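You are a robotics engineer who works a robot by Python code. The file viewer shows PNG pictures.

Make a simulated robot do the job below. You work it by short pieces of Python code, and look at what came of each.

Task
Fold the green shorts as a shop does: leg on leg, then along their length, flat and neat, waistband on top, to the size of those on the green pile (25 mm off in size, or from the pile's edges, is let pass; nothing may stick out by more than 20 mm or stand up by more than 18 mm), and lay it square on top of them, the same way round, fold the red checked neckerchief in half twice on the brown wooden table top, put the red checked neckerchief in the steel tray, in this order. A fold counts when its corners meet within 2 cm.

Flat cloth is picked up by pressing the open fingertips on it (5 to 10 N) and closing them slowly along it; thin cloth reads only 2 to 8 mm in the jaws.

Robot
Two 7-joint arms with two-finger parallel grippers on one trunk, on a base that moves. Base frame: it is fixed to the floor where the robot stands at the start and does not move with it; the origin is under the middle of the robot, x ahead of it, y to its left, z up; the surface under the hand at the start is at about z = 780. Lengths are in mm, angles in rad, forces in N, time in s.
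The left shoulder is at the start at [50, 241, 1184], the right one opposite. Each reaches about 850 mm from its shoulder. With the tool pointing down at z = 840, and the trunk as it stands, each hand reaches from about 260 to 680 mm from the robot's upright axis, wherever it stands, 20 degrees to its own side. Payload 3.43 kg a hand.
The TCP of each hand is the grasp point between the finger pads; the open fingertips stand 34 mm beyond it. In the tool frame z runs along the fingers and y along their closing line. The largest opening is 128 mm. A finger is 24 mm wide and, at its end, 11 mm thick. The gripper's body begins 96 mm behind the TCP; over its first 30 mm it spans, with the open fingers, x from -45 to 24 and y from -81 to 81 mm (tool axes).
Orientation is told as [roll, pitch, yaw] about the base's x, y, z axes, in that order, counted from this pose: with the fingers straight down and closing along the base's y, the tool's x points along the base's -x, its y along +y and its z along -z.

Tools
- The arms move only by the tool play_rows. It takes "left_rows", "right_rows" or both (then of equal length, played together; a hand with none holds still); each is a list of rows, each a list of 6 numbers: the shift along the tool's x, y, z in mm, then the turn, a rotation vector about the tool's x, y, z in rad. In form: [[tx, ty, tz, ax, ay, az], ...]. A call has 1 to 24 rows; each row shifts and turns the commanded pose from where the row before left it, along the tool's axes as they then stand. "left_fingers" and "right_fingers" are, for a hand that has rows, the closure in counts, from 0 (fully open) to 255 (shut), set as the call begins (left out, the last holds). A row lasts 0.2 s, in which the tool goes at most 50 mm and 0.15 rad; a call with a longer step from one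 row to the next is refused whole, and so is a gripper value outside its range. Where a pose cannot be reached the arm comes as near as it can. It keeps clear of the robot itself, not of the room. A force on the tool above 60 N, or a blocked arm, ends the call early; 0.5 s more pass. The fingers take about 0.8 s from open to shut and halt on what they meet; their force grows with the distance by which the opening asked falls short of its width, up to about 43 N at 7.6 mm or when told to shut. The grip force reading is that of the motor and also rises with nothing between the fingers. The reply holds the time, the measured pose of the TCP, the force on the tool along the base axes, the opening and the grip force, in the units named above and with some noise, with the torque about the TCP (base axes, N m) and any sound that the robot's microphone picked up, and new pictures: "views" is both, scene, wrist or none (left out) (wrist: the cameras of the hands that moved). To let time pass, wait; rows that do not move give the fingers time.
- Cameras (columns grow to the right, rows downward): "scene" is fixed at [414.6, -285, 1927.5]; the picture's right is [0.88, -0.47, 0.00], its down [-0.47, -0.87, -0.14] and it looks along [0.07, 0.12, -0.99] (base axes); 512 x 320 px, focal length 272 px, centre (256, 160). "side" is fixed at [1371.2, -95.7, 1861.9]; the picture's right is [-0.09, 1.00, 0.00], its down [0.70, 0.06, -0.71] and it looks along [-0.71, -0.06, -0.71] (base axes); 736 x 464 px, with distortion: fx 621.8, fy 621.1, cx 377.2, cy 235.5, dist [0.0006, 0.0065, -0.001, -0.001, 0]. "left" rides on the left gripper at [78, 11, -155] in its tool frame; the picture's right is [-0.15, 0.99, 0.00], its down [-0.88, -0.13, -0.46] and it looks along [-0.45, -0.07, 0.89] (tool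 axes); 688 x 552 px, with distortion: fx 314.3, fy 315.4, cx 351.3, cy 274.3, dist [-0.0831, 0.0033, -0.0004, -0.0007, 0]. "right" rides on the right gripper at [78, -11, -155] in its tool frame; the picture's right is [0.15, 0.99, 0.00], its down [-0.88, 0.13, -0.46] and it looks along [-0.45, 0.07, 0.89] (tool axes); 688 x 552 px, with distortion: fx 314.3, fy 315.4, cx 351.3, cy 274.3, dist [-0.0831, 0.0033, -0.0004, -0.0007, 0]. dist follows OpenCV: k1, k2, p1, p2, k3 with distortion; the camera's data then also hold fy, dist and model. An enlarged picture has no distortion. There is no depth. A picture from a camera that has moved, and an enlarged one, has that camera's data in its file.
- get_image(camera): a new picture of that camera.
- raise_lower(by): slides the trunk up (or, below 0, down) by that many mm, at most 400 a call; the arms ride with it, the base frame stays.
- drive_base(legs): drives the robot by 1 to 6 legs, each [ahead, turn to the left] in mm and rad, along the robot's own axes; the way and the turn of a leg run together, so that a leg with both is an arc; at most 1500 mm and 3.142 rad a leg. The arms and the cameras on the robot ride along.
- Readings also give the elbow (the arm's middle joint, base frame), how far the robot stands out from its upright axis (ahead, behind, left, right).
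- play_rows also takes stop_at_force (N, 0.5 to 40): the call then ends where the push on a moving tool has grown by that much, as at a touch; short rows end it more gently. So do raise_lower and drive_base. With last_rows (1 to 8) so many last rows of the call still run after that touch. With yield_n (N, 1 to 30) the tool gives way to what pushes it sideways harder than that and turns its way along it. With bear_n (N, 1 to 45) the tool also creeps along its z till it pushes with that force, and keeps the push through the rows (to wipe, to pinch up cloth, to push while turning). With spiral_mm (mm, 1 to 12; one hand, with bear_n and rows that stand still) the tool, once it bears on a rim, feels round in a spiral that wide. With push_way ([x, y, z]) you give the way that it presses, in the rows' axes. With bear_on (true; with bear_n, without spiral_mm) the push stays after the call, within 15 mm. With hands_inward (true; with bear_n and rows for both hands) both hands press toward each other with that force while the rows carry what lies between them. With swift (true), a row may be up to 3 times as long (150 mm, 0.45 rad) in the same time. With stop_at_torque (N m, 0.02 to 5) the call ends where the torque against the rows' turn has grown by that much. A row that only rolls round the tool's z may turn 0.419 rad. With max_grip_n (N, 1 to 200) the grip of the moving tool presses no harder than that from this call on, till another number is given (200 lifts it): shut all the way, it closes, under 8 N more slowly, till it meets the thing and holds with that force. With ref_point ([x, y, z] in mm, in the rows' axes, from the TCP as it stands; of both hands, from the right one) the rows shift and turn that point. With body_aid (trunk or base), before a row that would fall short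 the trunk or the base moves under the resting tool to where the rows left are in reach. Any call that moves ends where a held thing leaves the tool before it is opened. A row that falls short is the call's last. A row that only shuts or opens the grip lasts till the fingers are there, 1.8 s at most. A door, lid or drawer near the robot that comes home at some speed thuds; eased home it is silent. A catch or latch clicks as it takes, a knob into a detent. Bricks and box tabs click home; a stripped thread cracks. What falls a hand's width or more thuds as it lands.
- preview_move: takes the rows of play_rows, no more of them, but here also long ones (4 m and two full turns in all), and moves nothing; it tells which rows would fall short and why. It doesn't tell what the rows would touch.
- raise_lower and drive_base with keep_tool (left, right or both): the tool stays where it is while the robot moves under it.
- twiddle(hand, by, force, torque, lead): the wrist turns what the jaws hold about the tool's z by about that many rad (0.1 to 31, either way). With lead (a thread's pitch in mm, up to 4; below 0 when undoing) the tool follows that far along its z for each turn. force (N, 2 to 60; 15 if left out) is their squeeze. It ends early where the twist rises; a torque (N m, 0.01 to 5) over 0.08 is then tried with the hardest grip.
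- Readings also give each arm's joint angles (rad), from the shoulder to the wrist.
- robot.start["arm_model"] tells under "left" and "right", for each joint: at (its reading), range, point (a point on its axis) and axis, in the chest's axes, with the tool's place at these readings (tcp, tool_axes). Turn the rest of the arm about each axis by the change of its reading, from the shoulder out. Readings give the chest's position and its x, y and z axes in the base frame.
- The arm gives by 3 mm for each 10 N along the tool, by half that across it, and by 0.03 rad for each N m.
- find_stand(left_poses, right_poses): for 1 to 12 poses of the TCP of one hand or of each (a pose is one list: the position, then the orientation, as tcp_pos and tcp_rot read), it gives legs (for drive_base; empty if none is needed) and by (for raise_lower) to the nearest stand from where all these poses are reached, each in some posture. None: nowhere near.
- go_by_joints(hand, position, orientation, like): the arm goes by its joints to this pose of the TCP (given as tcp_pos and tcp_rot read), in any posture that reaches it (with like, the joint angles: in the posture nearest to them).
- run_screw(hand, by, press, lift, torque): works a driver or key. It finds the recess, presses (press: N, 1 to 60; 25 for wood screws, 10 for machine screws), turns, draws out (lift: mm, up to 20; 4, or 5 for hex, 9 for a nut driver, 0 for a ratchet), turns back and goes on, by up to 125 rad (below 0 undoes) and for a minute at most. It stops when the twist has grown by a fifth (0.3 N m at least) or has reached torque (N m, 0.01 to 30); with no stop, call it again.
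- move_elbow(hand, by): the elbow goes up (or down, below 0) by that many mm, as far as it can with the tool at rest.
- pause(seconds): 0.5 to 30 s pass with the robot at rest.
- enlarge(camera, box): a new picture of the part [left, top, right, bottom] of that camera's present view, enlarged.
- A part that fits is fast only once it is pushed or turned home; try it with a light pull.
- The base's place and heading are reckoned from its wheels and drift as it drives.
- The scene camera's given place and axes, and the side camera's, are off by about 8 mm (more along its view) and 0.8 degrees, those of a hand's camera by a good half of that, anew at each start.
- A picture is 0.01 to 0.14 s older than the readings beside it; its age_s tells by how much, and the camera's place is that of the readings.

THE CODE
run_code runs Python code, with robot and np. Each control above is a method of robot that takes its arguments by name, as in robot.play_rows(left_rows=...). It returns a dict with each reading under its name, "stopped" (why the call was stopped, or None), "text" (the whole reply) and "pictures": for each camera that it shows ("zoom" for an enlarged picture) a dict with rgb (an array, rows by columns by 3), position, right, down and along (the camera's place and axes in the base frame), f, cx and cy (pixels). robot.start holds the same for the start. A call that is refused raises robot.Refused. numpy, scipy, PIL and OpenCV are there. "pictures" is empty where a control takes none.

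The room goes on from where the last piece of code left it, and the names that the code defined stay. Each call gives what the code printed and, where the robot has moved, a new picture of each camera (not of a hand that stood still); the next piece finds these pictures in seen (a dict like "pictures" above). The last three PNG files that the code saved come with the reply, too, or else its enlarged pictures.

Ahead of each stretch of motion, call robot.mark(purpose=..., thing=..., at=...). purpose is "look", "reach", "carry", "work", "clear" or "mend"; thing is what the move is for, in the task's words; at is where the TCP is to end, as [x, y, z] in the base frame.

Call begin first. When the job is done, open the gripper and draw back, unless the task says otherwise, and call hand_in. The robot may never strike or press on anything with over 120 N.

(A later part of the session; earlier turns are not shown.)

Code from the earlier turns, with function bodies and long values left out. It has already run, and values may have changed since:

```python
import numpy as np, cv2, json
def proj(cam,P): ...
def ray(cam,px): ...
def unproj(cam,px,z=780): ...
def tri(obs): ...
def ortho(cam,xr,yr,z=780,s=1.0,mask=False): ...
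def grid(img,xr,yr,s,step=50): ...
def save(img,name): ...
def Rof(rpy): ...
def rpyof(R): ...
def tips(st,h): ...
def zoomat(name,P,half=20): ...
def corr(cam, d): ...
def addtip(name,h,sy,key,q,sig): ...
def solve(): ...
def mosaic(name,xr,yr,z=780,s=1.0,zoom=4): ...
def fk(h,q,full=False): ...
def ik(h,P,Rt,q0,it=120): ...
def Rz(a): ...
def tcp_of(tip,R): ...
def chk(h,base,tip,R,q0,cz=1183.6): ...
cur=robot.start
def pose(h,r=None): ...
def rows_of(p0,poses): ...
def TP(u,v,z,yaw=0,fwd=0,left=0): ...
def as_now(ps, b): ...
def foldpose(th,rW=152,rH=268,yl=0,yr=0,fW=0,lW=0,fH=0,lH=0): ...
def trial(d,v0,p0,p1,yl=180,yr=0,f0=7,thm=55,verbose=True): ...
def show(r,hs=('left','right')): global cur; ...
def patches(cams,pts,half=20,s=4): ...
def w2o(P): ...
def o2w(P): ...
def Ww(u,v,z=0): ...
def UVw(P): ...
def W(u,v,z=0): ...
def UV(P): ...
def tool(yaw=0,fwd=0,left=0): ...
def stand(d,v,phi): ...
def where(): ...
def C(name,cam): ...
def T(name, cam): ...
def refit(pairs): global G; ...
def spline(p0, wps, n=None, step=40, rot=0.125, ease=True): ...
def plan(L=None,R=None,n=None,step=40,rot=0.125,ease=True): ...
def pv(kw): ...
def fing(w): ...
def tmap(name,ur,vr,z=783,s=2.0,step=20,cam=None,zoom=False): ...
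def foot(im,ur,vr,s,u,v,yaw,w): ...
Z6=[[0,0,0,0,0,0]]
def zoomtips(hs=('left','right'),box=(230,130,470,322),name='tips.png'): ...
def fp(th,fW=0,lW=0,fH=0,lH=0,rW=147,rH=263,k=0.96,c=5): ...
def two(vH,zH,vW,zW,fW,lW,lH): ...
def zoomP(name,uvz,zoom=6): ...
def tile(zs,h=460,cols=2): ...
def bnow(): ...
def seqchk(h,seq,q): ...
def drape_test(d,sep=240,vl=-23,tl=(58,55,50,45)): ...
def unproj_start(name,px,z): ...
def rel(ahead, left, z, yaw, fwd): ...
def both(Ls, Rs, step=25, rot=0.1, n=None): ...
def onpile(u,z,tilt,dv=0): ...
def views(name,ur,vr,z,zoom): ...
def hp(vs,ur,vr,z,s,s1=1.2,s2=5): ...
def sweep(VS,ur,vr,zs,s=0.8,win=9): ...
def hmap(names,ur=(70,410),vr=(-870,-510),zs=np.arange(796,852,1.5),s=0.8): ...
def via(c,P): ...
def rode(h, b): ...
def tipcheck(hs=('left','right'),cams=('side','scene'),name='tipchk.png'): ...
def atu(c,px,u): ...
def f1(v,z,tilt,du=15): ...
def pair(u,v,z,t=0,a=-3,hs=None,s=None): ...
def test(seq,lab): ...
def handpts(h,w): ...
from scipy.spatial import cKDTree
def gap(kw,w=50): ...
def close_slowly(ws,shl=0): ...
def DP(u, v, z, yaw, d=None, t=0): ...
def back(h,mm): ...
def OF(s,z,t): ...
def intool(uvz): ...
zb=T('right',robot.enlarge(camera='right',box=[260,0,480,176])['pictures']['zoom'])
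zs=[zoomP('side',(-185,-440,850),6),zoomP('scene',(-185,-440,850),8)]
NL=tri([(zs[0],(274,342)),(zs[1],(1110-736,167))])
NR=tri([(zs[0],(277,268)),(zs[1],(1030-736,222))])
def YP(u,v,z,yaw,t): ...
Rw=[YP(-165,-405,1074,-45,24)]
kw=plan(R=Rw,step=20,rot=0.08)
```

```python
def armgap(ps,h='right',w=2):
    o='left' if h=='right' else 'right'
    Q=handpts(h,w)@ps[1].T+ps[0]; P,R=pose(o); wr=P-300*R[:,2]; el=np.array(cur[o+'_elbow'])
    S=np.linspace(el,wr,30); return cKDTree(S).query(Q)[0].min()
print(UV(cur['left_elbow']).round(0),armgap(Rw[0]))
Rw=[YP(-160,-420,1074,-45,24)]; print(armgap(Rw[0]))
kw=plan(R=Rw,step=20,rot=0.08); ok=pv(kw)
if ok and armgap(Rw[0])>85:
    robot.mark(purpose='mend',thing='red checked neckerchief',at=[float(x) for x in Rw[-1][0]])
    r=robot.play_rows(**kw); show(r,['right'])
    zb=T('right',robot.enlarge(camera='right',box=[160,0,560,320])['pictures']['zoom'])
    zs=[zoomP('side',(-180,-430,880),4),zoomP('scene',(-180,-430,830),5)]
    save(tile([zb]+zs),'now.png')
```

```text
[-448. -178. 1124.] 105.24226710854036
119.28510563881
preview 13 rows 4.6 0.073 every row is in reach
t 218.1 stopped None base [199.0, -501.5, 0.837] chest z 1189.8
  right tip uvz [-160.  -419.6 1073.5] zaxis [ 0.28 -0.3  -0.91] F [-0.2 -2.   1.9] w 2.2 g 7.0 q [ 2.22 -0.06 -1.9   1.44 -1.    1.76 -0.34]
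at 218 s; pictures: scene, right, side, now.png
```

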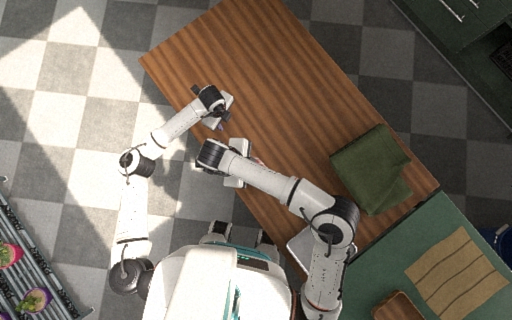

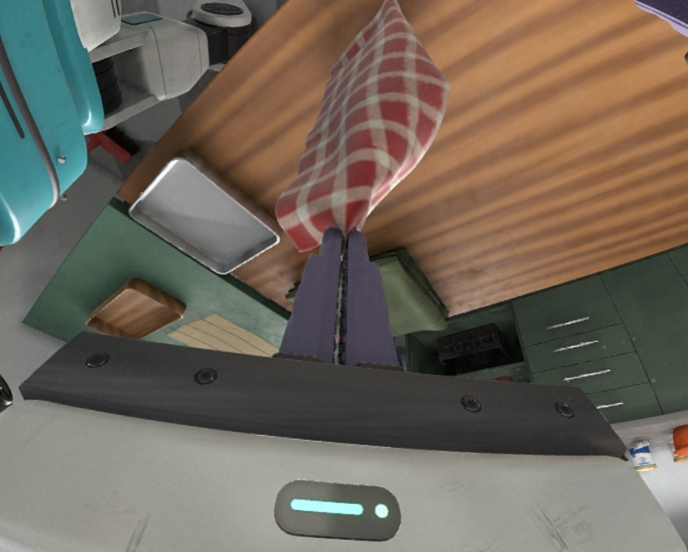

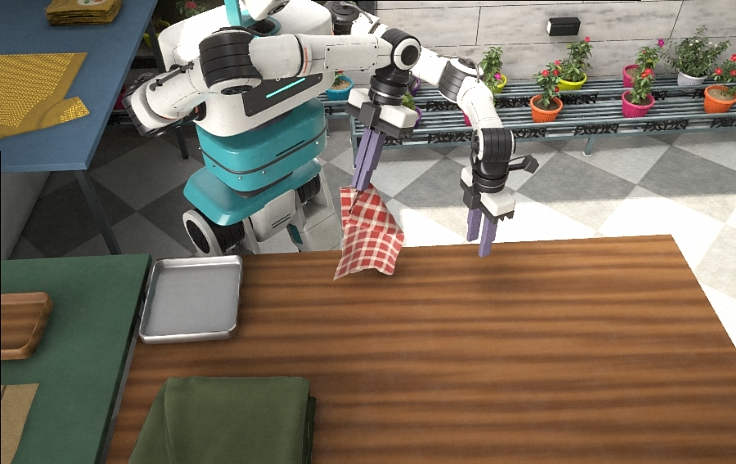

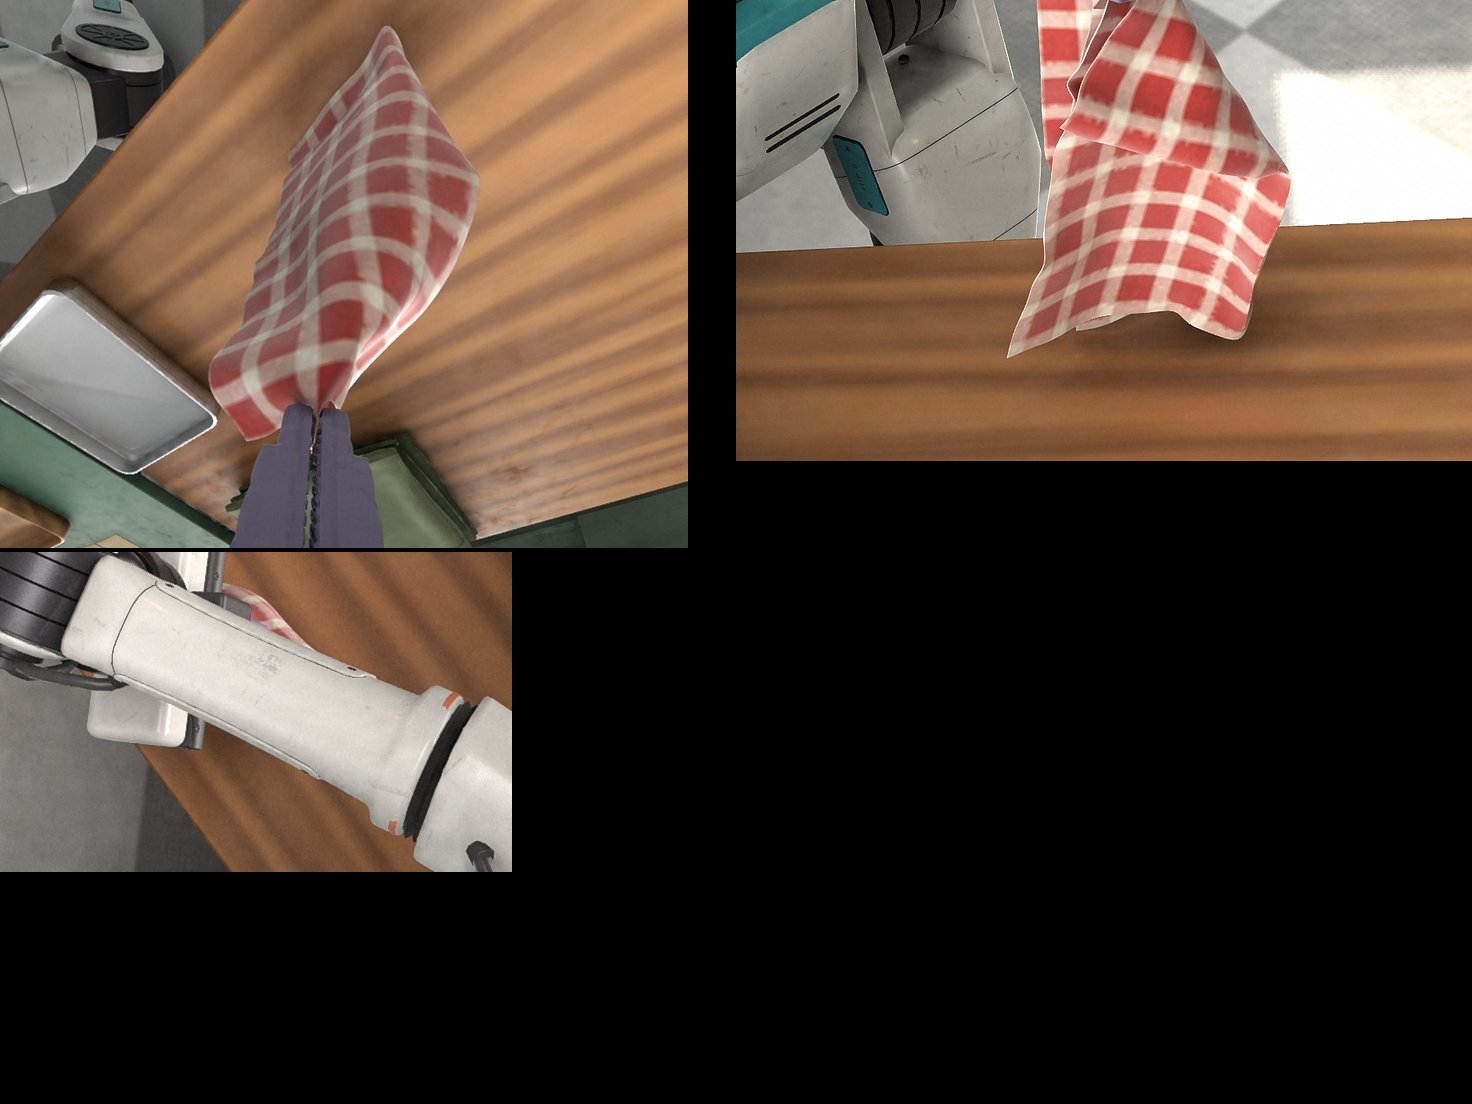

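```python
Rw=[YP(-146,-419,1048,-45,24),YP(-85,-416,988,-38,22),YP(5,-411,897,-20,14),YP(88,-406,806,-4,6)]
kw=plan(R=Rw,step=22,rot=0.1); ok=pv(kw)
if ok:
    robot.mark(purpose='mend',thing='red checked neckerchief',at=[float(x) for x in Rw[-1][0]])
    r=robot.play_rows(**kw); show(r,['right'])
    zb=T('right',robot.enlarge(camera='right',box=[160,0,560,320])['pictures']['zoom'])
    zs=[zoomP('side',(-40,-410,790),3.5),zoomP('scene',(-50,-410,780),3.5)]
    save(tile([zb]+zs),'now.png')
```

```text
preview 21 rows 20.6 0.055 every row is in reach
t 224.1 stopped None base [199.0, -501.5, 0.837] chest z 1184.0
  right tip uvz [  88.7 -407.1  807.5] zaxis [ 0.11 -0.   -0.99] F [ 1.  -0.5 -0.2] w 2.2 g 6.8 q [ 1.63  0.34 -2.08  1.12 -1.41  1.14 -1.61]
at 224 s; pictures: scene, right, side, now.png
```

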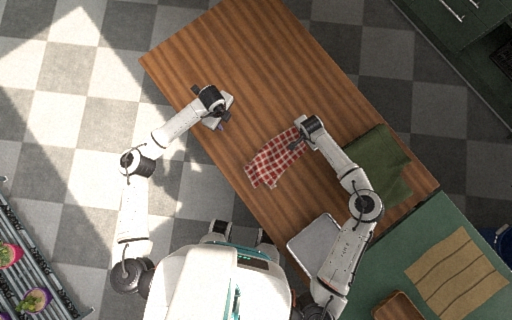

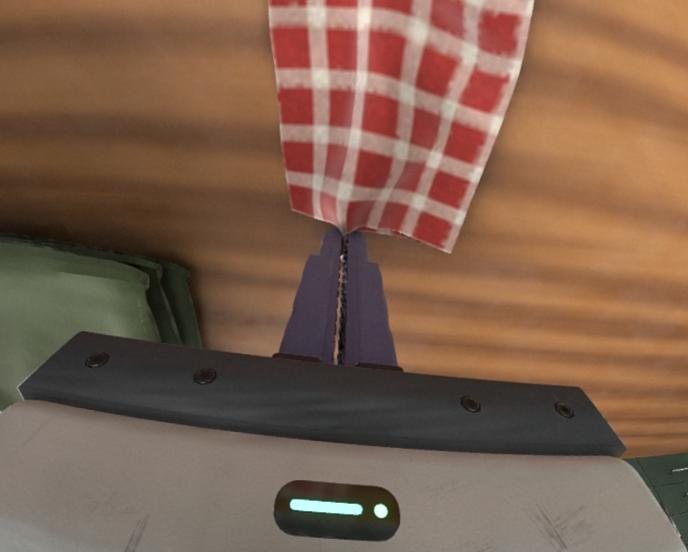

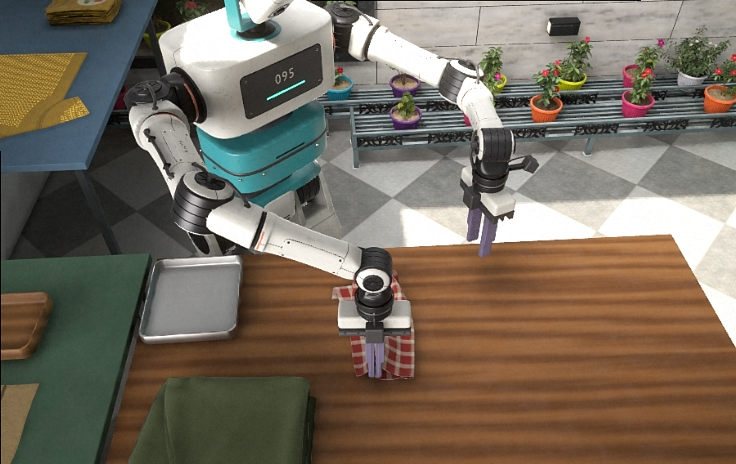

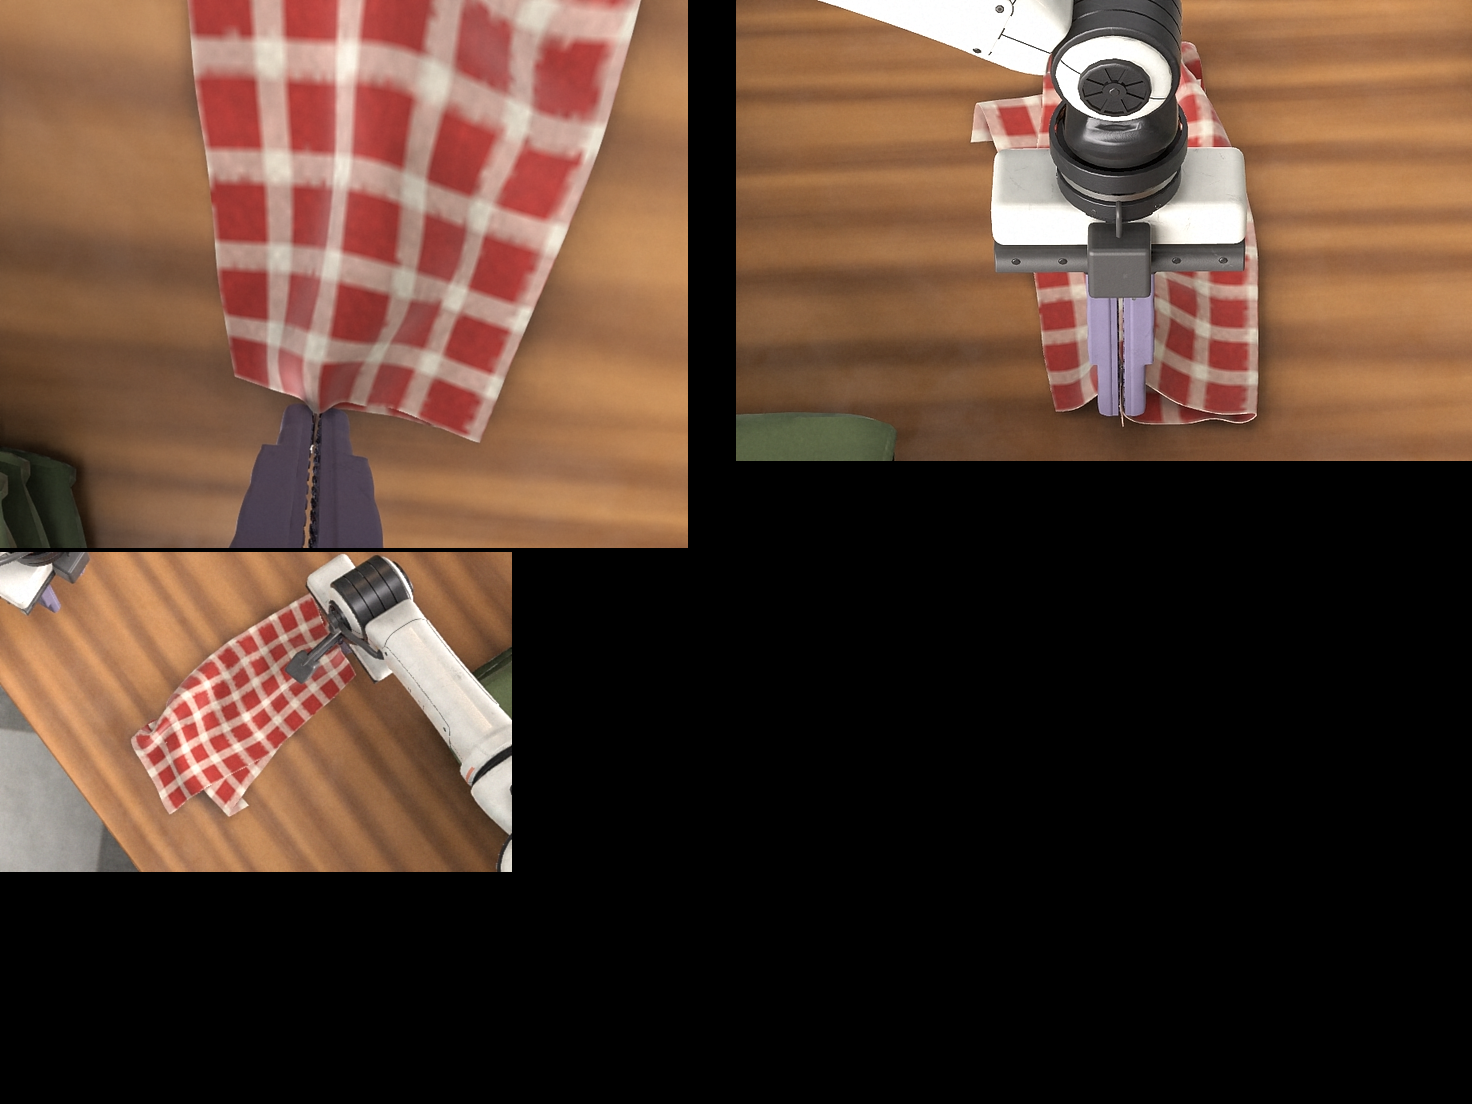

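```python
im=tmap('scene',(-240,110),(-520,-300),781,2.6,20,zoom=8); save(im,'map.png')
z1=zoomP('scene',(-160,-450,781),10); z2=zoomP('side',(-150,-460,781),10)
save(np.hstack([cv2.resize(z1['rgb'],None,fx=1.44,fy=1.44,interpolation=cv2.INTER_CUBIC)[:460],z2['rgb'][:460]]),'z.png')
```

```text
at 224 s; pictures: map.png, z.png
```

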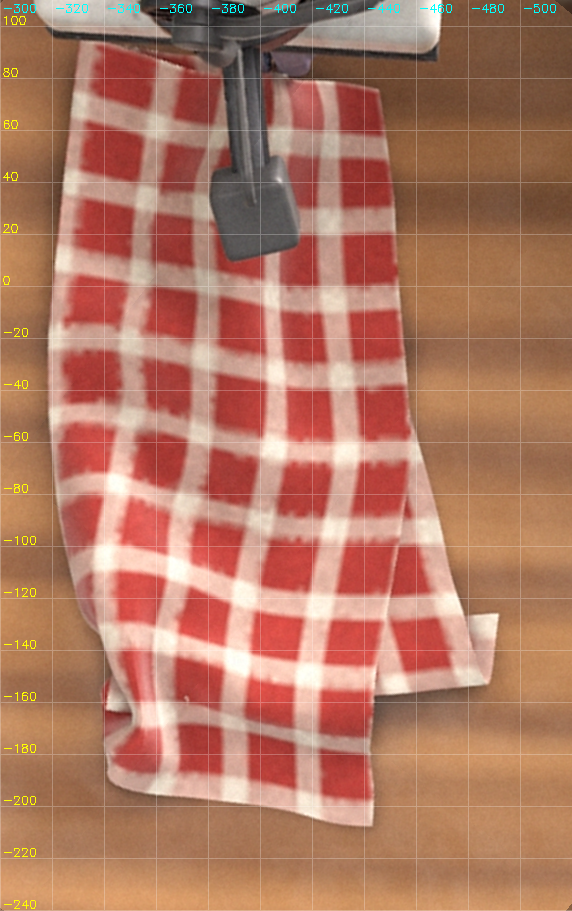

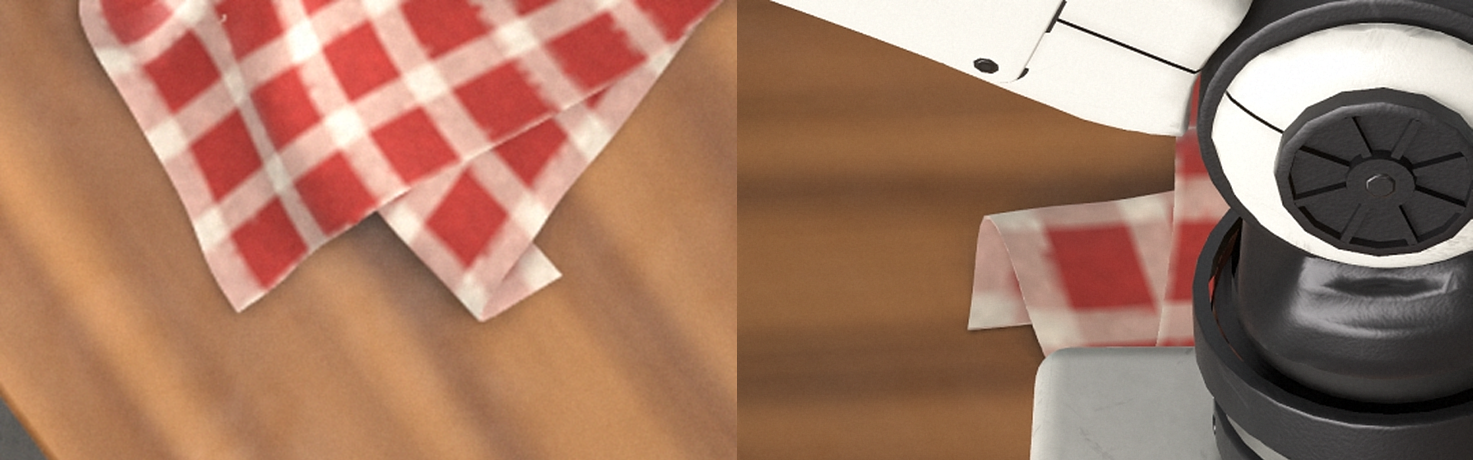

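```python
for yl in(-30,-40,-210):
    q=np.array(cur['left_joint angles']); 
    if yl<-100: q[6]-=2.4
    print(yl); seqchk('left',[(bnow(),DP(-186,-418,782,yl)),(bnow(),DP(-186,-470,1075,yl)),(bnow(),DP(-186,-320,930,yl)),(bnow(),DP(-186,-470,782,yl))],q)
q=np.array(cur['right_joint angles']); q[6]+=1.5
seqchk('right',[(bnow(),DP(45,-455,782,-90)),(bnow(),DP(45,-470,1075,-90)),(bnow(),DP(45,-320,930,-90)),(bnow(),DP(45,-470,782,-90))],q)
```

```text
-30
   left [ 0.63  0.03 -0.93  1.67 -2.57  1.97  2.96] 9 [ 386.   -5. -136.]
   left [ 2.67 -0.12 -2.21  1.63 -0.34  1.15  2.95] 0 [350. -51. 161.]
   left [ 2.33  0.03 -2.52  1.69 -0.62  0.85  2.79] 0 [447.  63.  16.]
   left [ 2.05 -0.36 -2.53  1.6  -0.57  0.59  2.96] 26 [ 378.  -45. -125.]
-40
   left [ 0.77  0.1  -1.09  1.67 -2.38  1.9   2.96] 0 [ 384.  -11. -132.]
   left [ 2.52 -0.03 -2.05  1.63 -0.57  1.23  2.95] 0 [350. -51. 161.]
   left [ 2.24  0.14 -2.38  1.69 -0.84  0.95  2.76] 0 [447.  63.  16.]
   left [ 2.05 -0.36 -2.53  1.66 -0.7   0.53  2.96] 13 [ 365.  -40. -131.]
-210
   left [ 1.03  0.19 -1.39  1.67 -2.09  1.68  0.17] 0 [ 383.  -11. -132.]
   left [ 1.68  0.01 -1.17  1.63 -1.42  1.97  0.44] 0 [350. -51. 161.]
   left [ 1.4   0.38 -1.31  1.69 -1.7   1.78  0.04] 0 [447.  63.  16.]
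   left [ 1.15  0.09 -1.57  1.67 -1.99  1.58  0.35] 0 [ 350.  -51. -132.]
   right [ 1.61  0.48 -2.09  1.33 -1.4   1.1  -0.07] 0 [ 535. -189. -132.]
   right [ 2.11  0.54 -1.92  1.34 -1.12  1.63 -0.14] 0 [ 525. -201.  161.]
   right [ 1.72  0.02 -1.95  0.62 -1.17  1.47 -0.31] 0 [622. -87.  16.]
   right [ 1.64  0.51 -2.13  1.39 -1.39  1.07 -0.06] 0 [ 525. -201. -132.]
at 224 s; pictures: none, as the robot has not moved
```

```python
robot.mark(purpose='mend',thing='red checked neckerchief',at=[float(x) for x in DP(48,-452,828,-88)[0]])
r=robot.play_rows(**plan(R=[YP(90,-407,786,-4,5)],n=3))
r=robot.play_rows(right_rows=Z6,right_fingers=fing(30)); show(r,['right'])
Lw=[DP(-165,-270,890,-120),DP(-180,-380,862,-175),DP(-184,-412,828,-210)]
Rw=[YP(92,-407,822,-4,5),DP(80,-430,845,-40),DP(48,-452,828,-88)]
kw=plan(L=Lw,R=Rw,step=30,rot=0.135); ok=pv(kw); g=gap(kw,42); print(g)
if ok and g.min()>15:
    r=robot.play_rows(**kw,left_fingers=fing(42),right_fingers=fing(42)); show(r)
    zL=T('left',robot.enlarge(camera='left',box=[200,100,500,340])['pictures']['zoom']); zR=T('right',robot.enlarge(camera='right',box=[200,100,500,340])['pictures']['zoom'])
    save(tile([zL,zR,zoomP('side',(50,-420,781),6),zoomP('side',(-180,-420,781),6)]),'now.png')
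```

```text
t 225.9 stopped None base [199.0, -501.5, 0.837] chest z 1184.0
  right tip uvz [  90.2 -406.4  785.5] zaxis [ 0.08 -0.02 -1.  ] F [1.9 1.  0.5] w 30.2 g 0.0 q [ 1.57  0.31 -2.07  1.02 -1.39  1.15 -1.67]
preview 22 rows 17.3 0.131 every row is in reach
[187. 180. 170. 155. 133. 116. 105. 103.  99.  93.  87.  94.  73.  62.  68.  75.  65.  62.  58.  55.  57.  58.]
t 230.9 stopped None base [199.0, -501.5, 0.837] chest z 1183.6
  left tip uvz [-185.7 -411.8  829.3] zaxis [-0. -0. -1.] F [-2.3 -1.4  3.2] w 42.2 g 0.1 q [ 1.26  0.22 -1.5   1.73 -1.86  1.62  0.26]
  right tip uvz [  48.3 -451.9  828.6] zaxis [ 0.  0. -1.] F [ 1.6 -1.   1. ] w 42.2 g 0.0 q [ 1.77  0.48 -2.18  1.39 -1.28  1.1  -0.11]
at 231 s; pictures: scene, right, left, side, now.png
```

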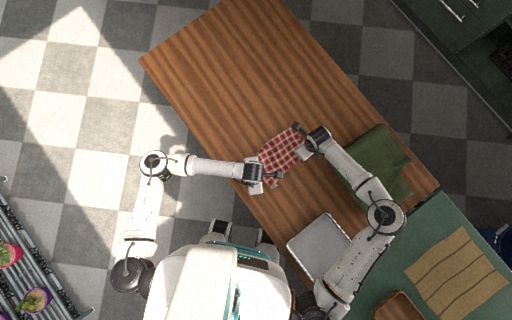

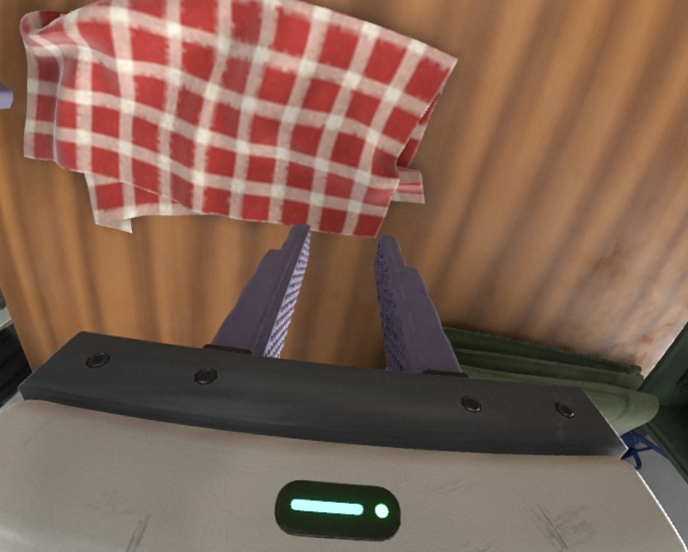

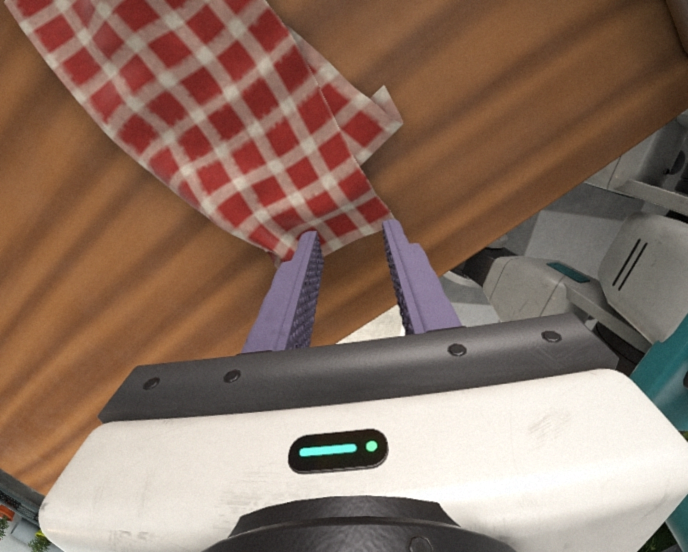

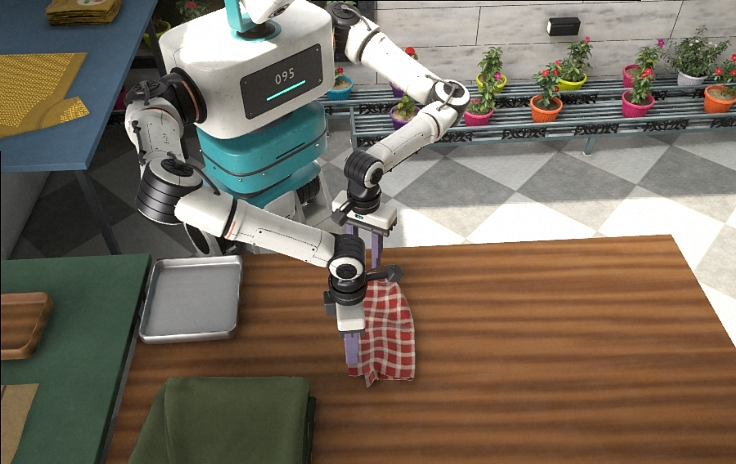

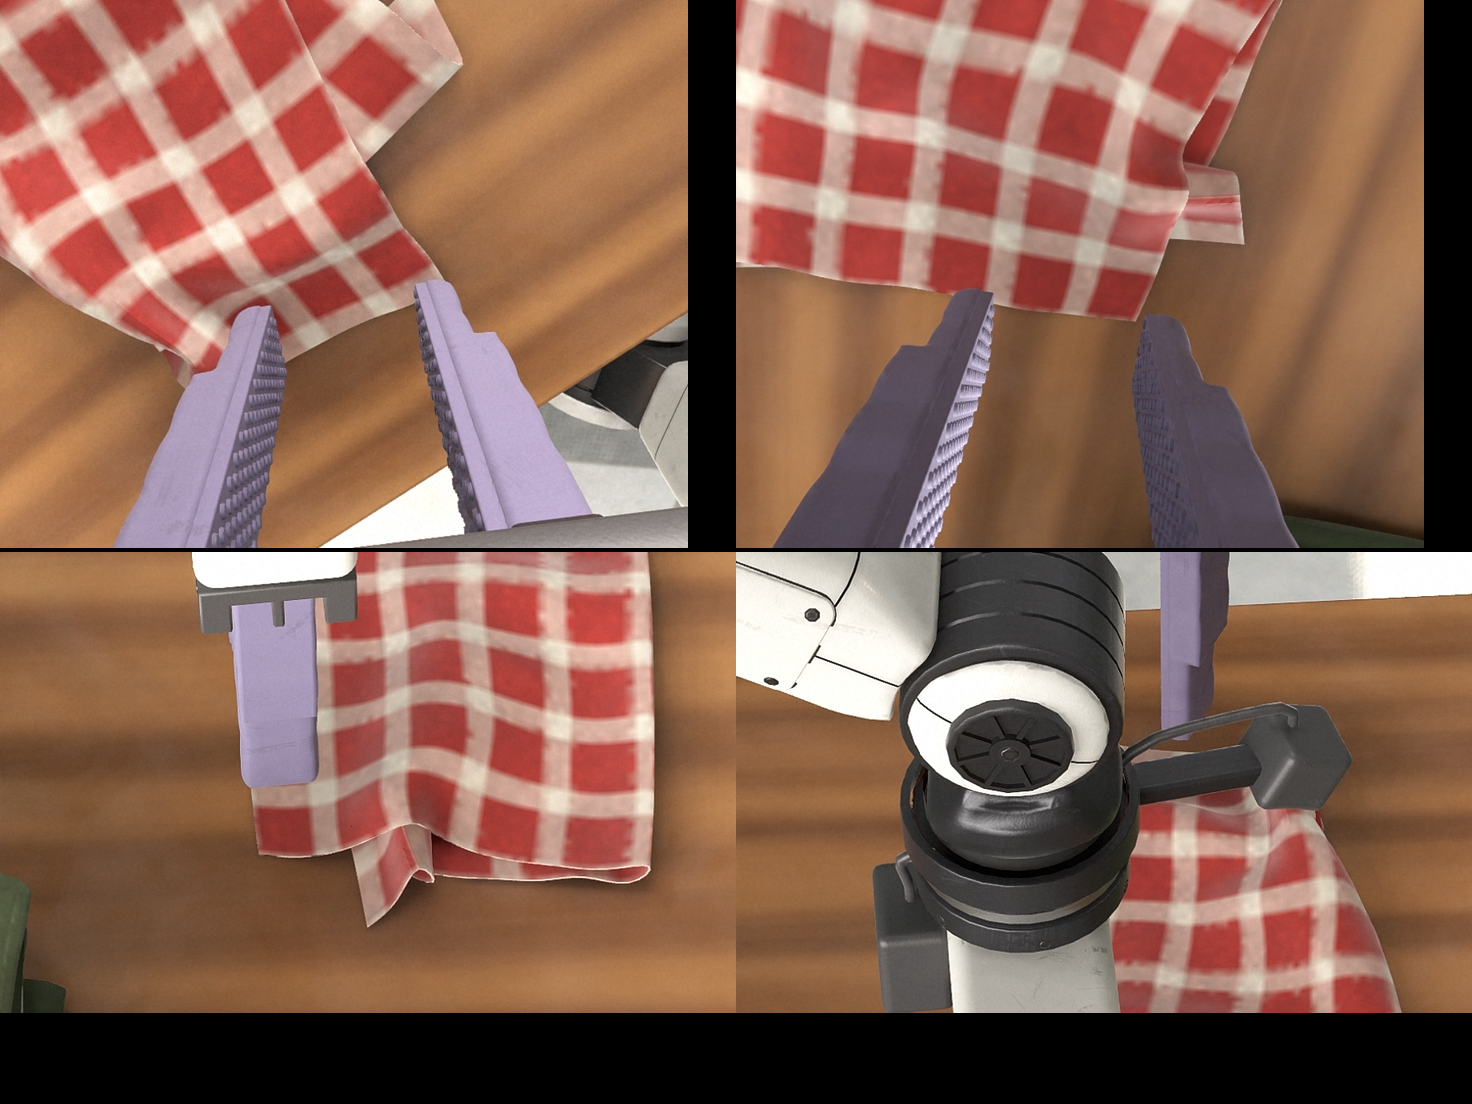

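```python
iL=tmap('left',(-230,-110),(-500,-340),781,4,20,zoom=2); iR=tmap('right',(-70,120),(-490,-370),781,4,20,zoom=2)
H=max(iL.shape[0],iR.shape[0]); o=np.zeros((H,iL.shape[1]+iR.shape[1],3),np.uint8); o[:iL.shape[0],:iL.shape[1]]=iL; o[:iR.shape[0],iL.shape[1]:]=iR; save(o,'map.png')
print('FR',unproj(zR,(1136-736,321),780.5).round(1),'FL',unproj(zR,(1243-736,243),780.5).round(1),'L edge',unproj(zR,(1170-736,239),780.5).round(1))
z=zoomP('scene',(-190,-430,781),10); save(cv2.resize(z['rgb'],None,fx=1.5,fy=1.5),'z.png')
```

```text
FR [  73.4 -458.5  780.5] FL [ 103.1 -424.2  780.5] L edge [  78.3 -427.5  780.5]
at 231 s; pictures: map.png, z.png
```

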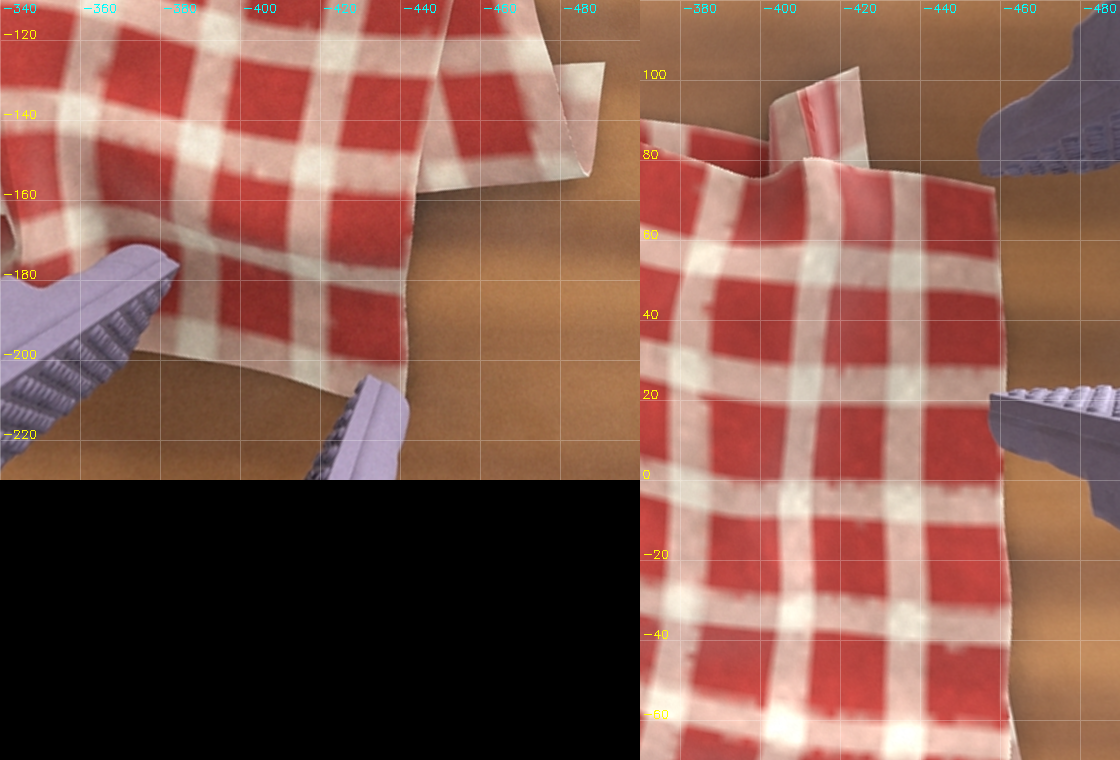

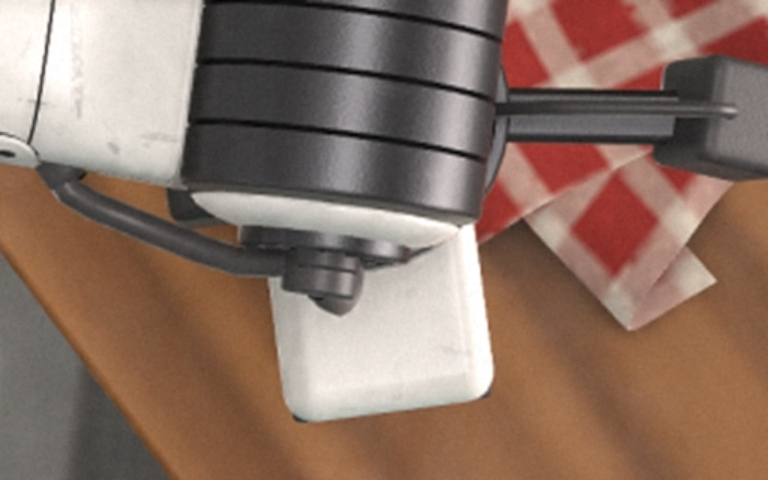

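```python
PL=(-190,-412.5,-202); PR=(43,-457.5,-80)
Lw=[DP(PL[0],PL[1],800,PL[2]),DP(PL[0],PL[1],782,PL[2])]; Rw=[DP(PR[0],PR[1],800,PR[2]),DP(PR[0],PR[1],781.5,PR[2])]
kw=plan(L=Lw,R=Rw,step=12); ok=pv(kw); print(gap(kw,42))
robot.mark(purpose='mend',thing='red checked neckerchief',at=[float(x) for x in Rw[-1][0]])
r=robot.play_rows(**kw); show(r)
r=robot.play_rows(left_rows=Z6*5,right_rows=Z6*5,bear_n=9); show(r)
zz=[T(h,robot.enlarge(camera=h,box=[250,150,450,310])['pictures']['zoom']) for h in('left','right')]
for w in(34,25,17,12):
    r=robot.play_rows(left_rows=Z6,right_rows=Z6,left_fingers=fing(w),right_fingers=fing(w),bear_n=9)
show(r)
zz+=[T(h,robot.enlarge(camera=h,box=[250,150,450,310])['pictures']['zoom']) for h in('left','right')]
save(tile(zz),'now.png')
```

```text
preview 5 rows 11.1 0.054 every row is in reach
[57. 54. 52. 52. 52.]
t 232.3 stopped None base [199.0, -501.5, 0.837] chest z 1183.6
  left tip uvz [-190.1 -412.6  781.7] zaxis [-0.  0. -1.] F [ 0.  -1.4  3.3] w 42.2 g 0.0 q [ 1.18  0.22 -1.56  1.7  -1.96  1.55  0.39]
  right tip uvz [  43.1 -457.6  781.5] zaxis [-0.  0. -1.] F [0.7 0.3 1.7] w 42.2 g 0.0 q [ 1.68  0.47 -2.19  1.38 -1.34  1.03 -0.23]
t 233.5 stopped None base [199.0, -501.5, 0.837] chest z 1183.7
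  left tip uvz [-190.2 -412.7  780.9] zaxis [ 0.  0. -1.] F [-0.6 -0.5  9.8] w 42.2 g 0.2 q [ 1.18  0.23 -1.56  1.7  -1.96  1.54  0.38]
  right tip uvz [  43.1 -457.5  781. ] zaxis [ 0.    0.01 -1.  ] F [ 0.  -2.1  9.5] w 42.2 g 0.2 q [ 1.67  0.47 -2.19  1.37 -1.34  1.02 -0.23]
t 237.9 stopped None base [199.0, -501.5, 0.837] chest z 1183.6
  left tip uvz [-189.7 -412.8  780.9] zaxis [ 0.01 -0.   -1.  ] F [-1.2 -0.9  8.7] w 11.6 g 1.0 q [ 1.18  0.23 -1.56  1.7  -1.96  1.54  0.38]
  right tip uvz [  43.3 -456.   781. ] zaxis [ 0.    0.01 -1.  ] F [0.8 0.  8.7] w 11.6 g 0.1 q [ 1.67  0.47 -2.19  1.37 -1.34  1.02 -0.23]
at 238 s; pictures: scene, right, left, side, now.png
```

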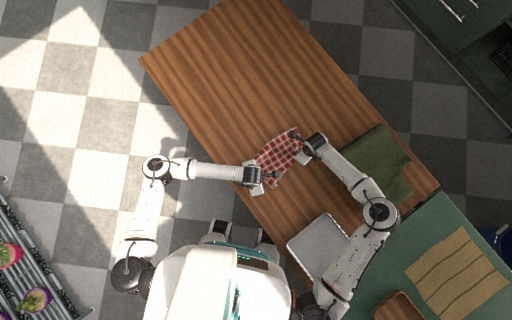

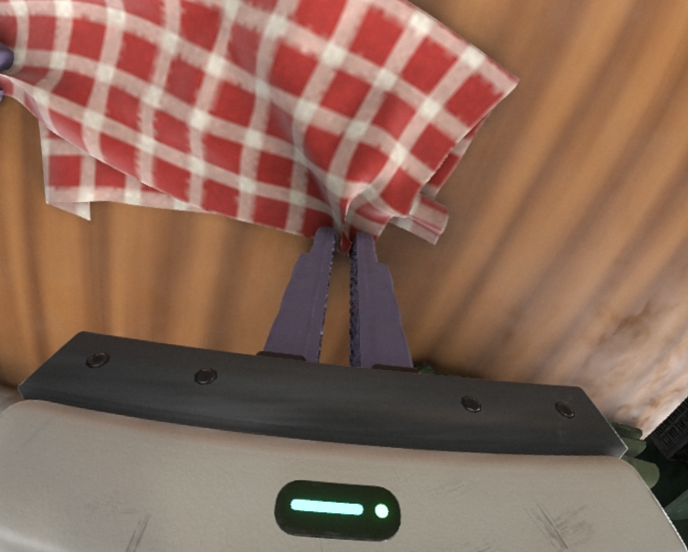

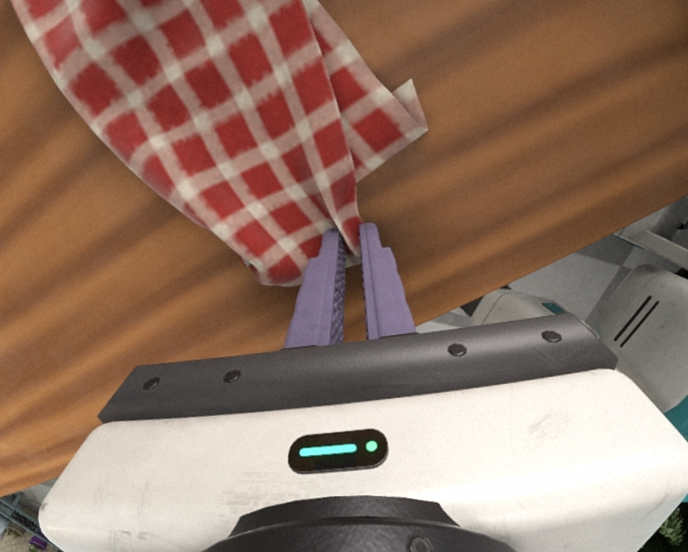

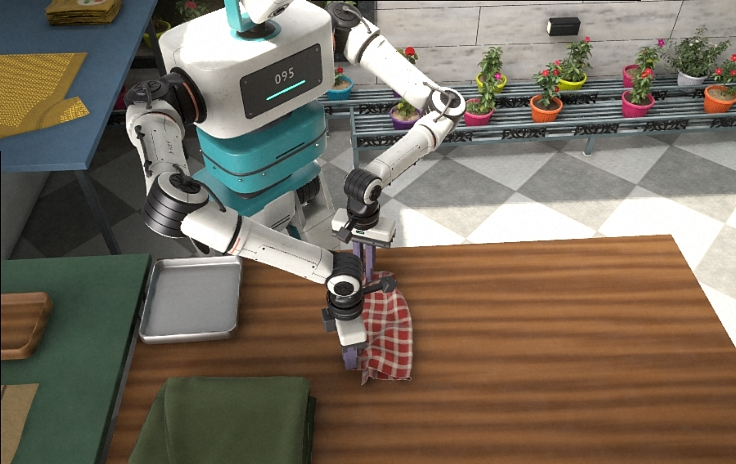

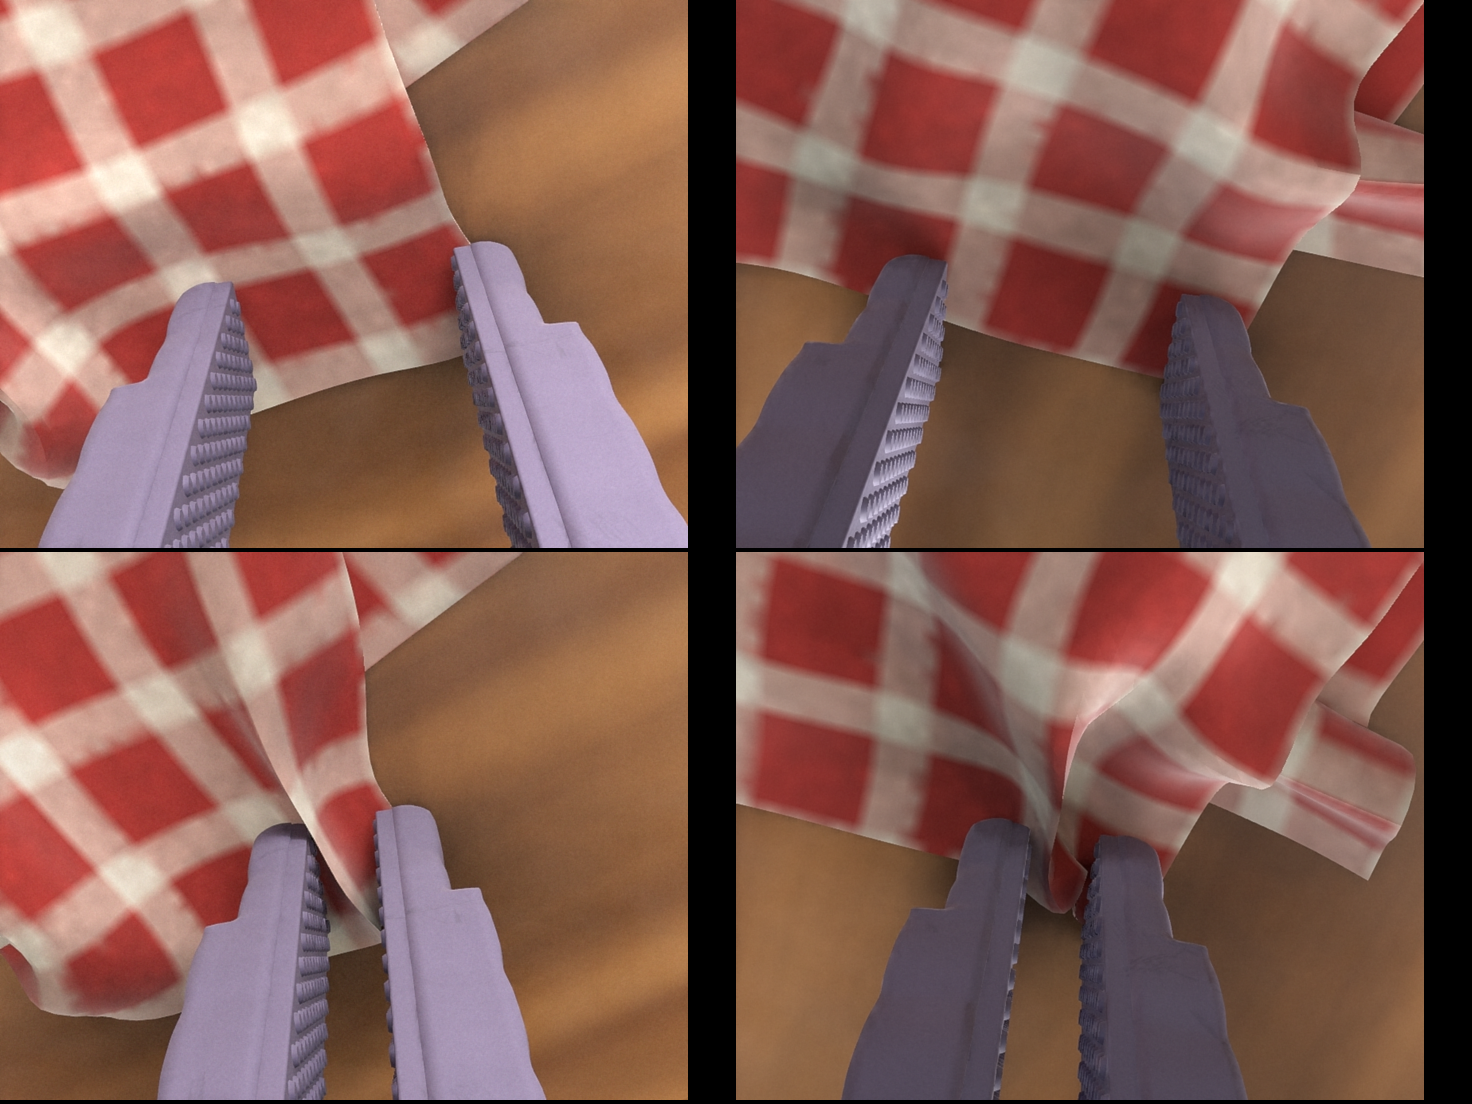

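```python
r=robot.play_rows(left_rows=Z6*3,right_rows=Z6*3,left_fingers=255,right_fingers=255,bear_n=8); show(r)
Lw=[DP(-190,-412.5,788,-202),DP(-190,-410,852,-198)]; Rw=[DP(43,-456.5,788,-80),DP(42,-440,852,-80)]
kw=both(Lw,Rw,step=14); pv(kw)
r=robot.play_rows(**kw); show(r)
zz=[T(h,robot.enlarge(camera=h,box=[170,60,530,348])['pictures']['zoom']) for h in('left','right')]
save(tile(zz+[zoomP('side',(0,-420,810),4.5),zoomP('scene',(-70,-420,800),4)]),'now.png')
```

```text
t 243.5 stopped None base [199.0, -501.5, 0.837] chest z 1183.6
  left tip uvz [-189.6 -412.7  780.9] zaxis [ 0.01  0.   -1.  ] F [-1.5 -1.6  8.1] w 2.4 g 4.4 q [ 1.18  0.23 -1.56  1.7  -1.97  1.54  0.39]
  right tip uvz [  43.1 -455.9  781.1] zaxis [-0.    0.01 -1.  ] F [1.5 0.  8.6] w 2.8 g 8.2 q [ 1.67  0.47 -2.19  1.37 -1.34  1.03 -0.23]
preview 7 rows 12.9 0.014 every row is in reach
t 246.1 stopped None base [199.0, -501.5, 0.837] chest z 1183.6
  left tip uvz [-191.1 -410.2  849. ] zaxis [-0. -0. -1.] F [0.  0.3 1. ] w 2.0 g 43.2 q [ 1.28  0.23 -1.46  1.77 -1.84  1.67  0.48]
  right tip uvz [  41.7 -441.7  847.3] zaxis [-0. -0. -1.] F [ 0.7 -1.1  0.2] w 2.2 g 5.9 q [ 1.78  0.47 -2.13  1.38 -1.28  1.16 -0.23]
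at 246 s; pictures: scene, right, left, side, now.png
```

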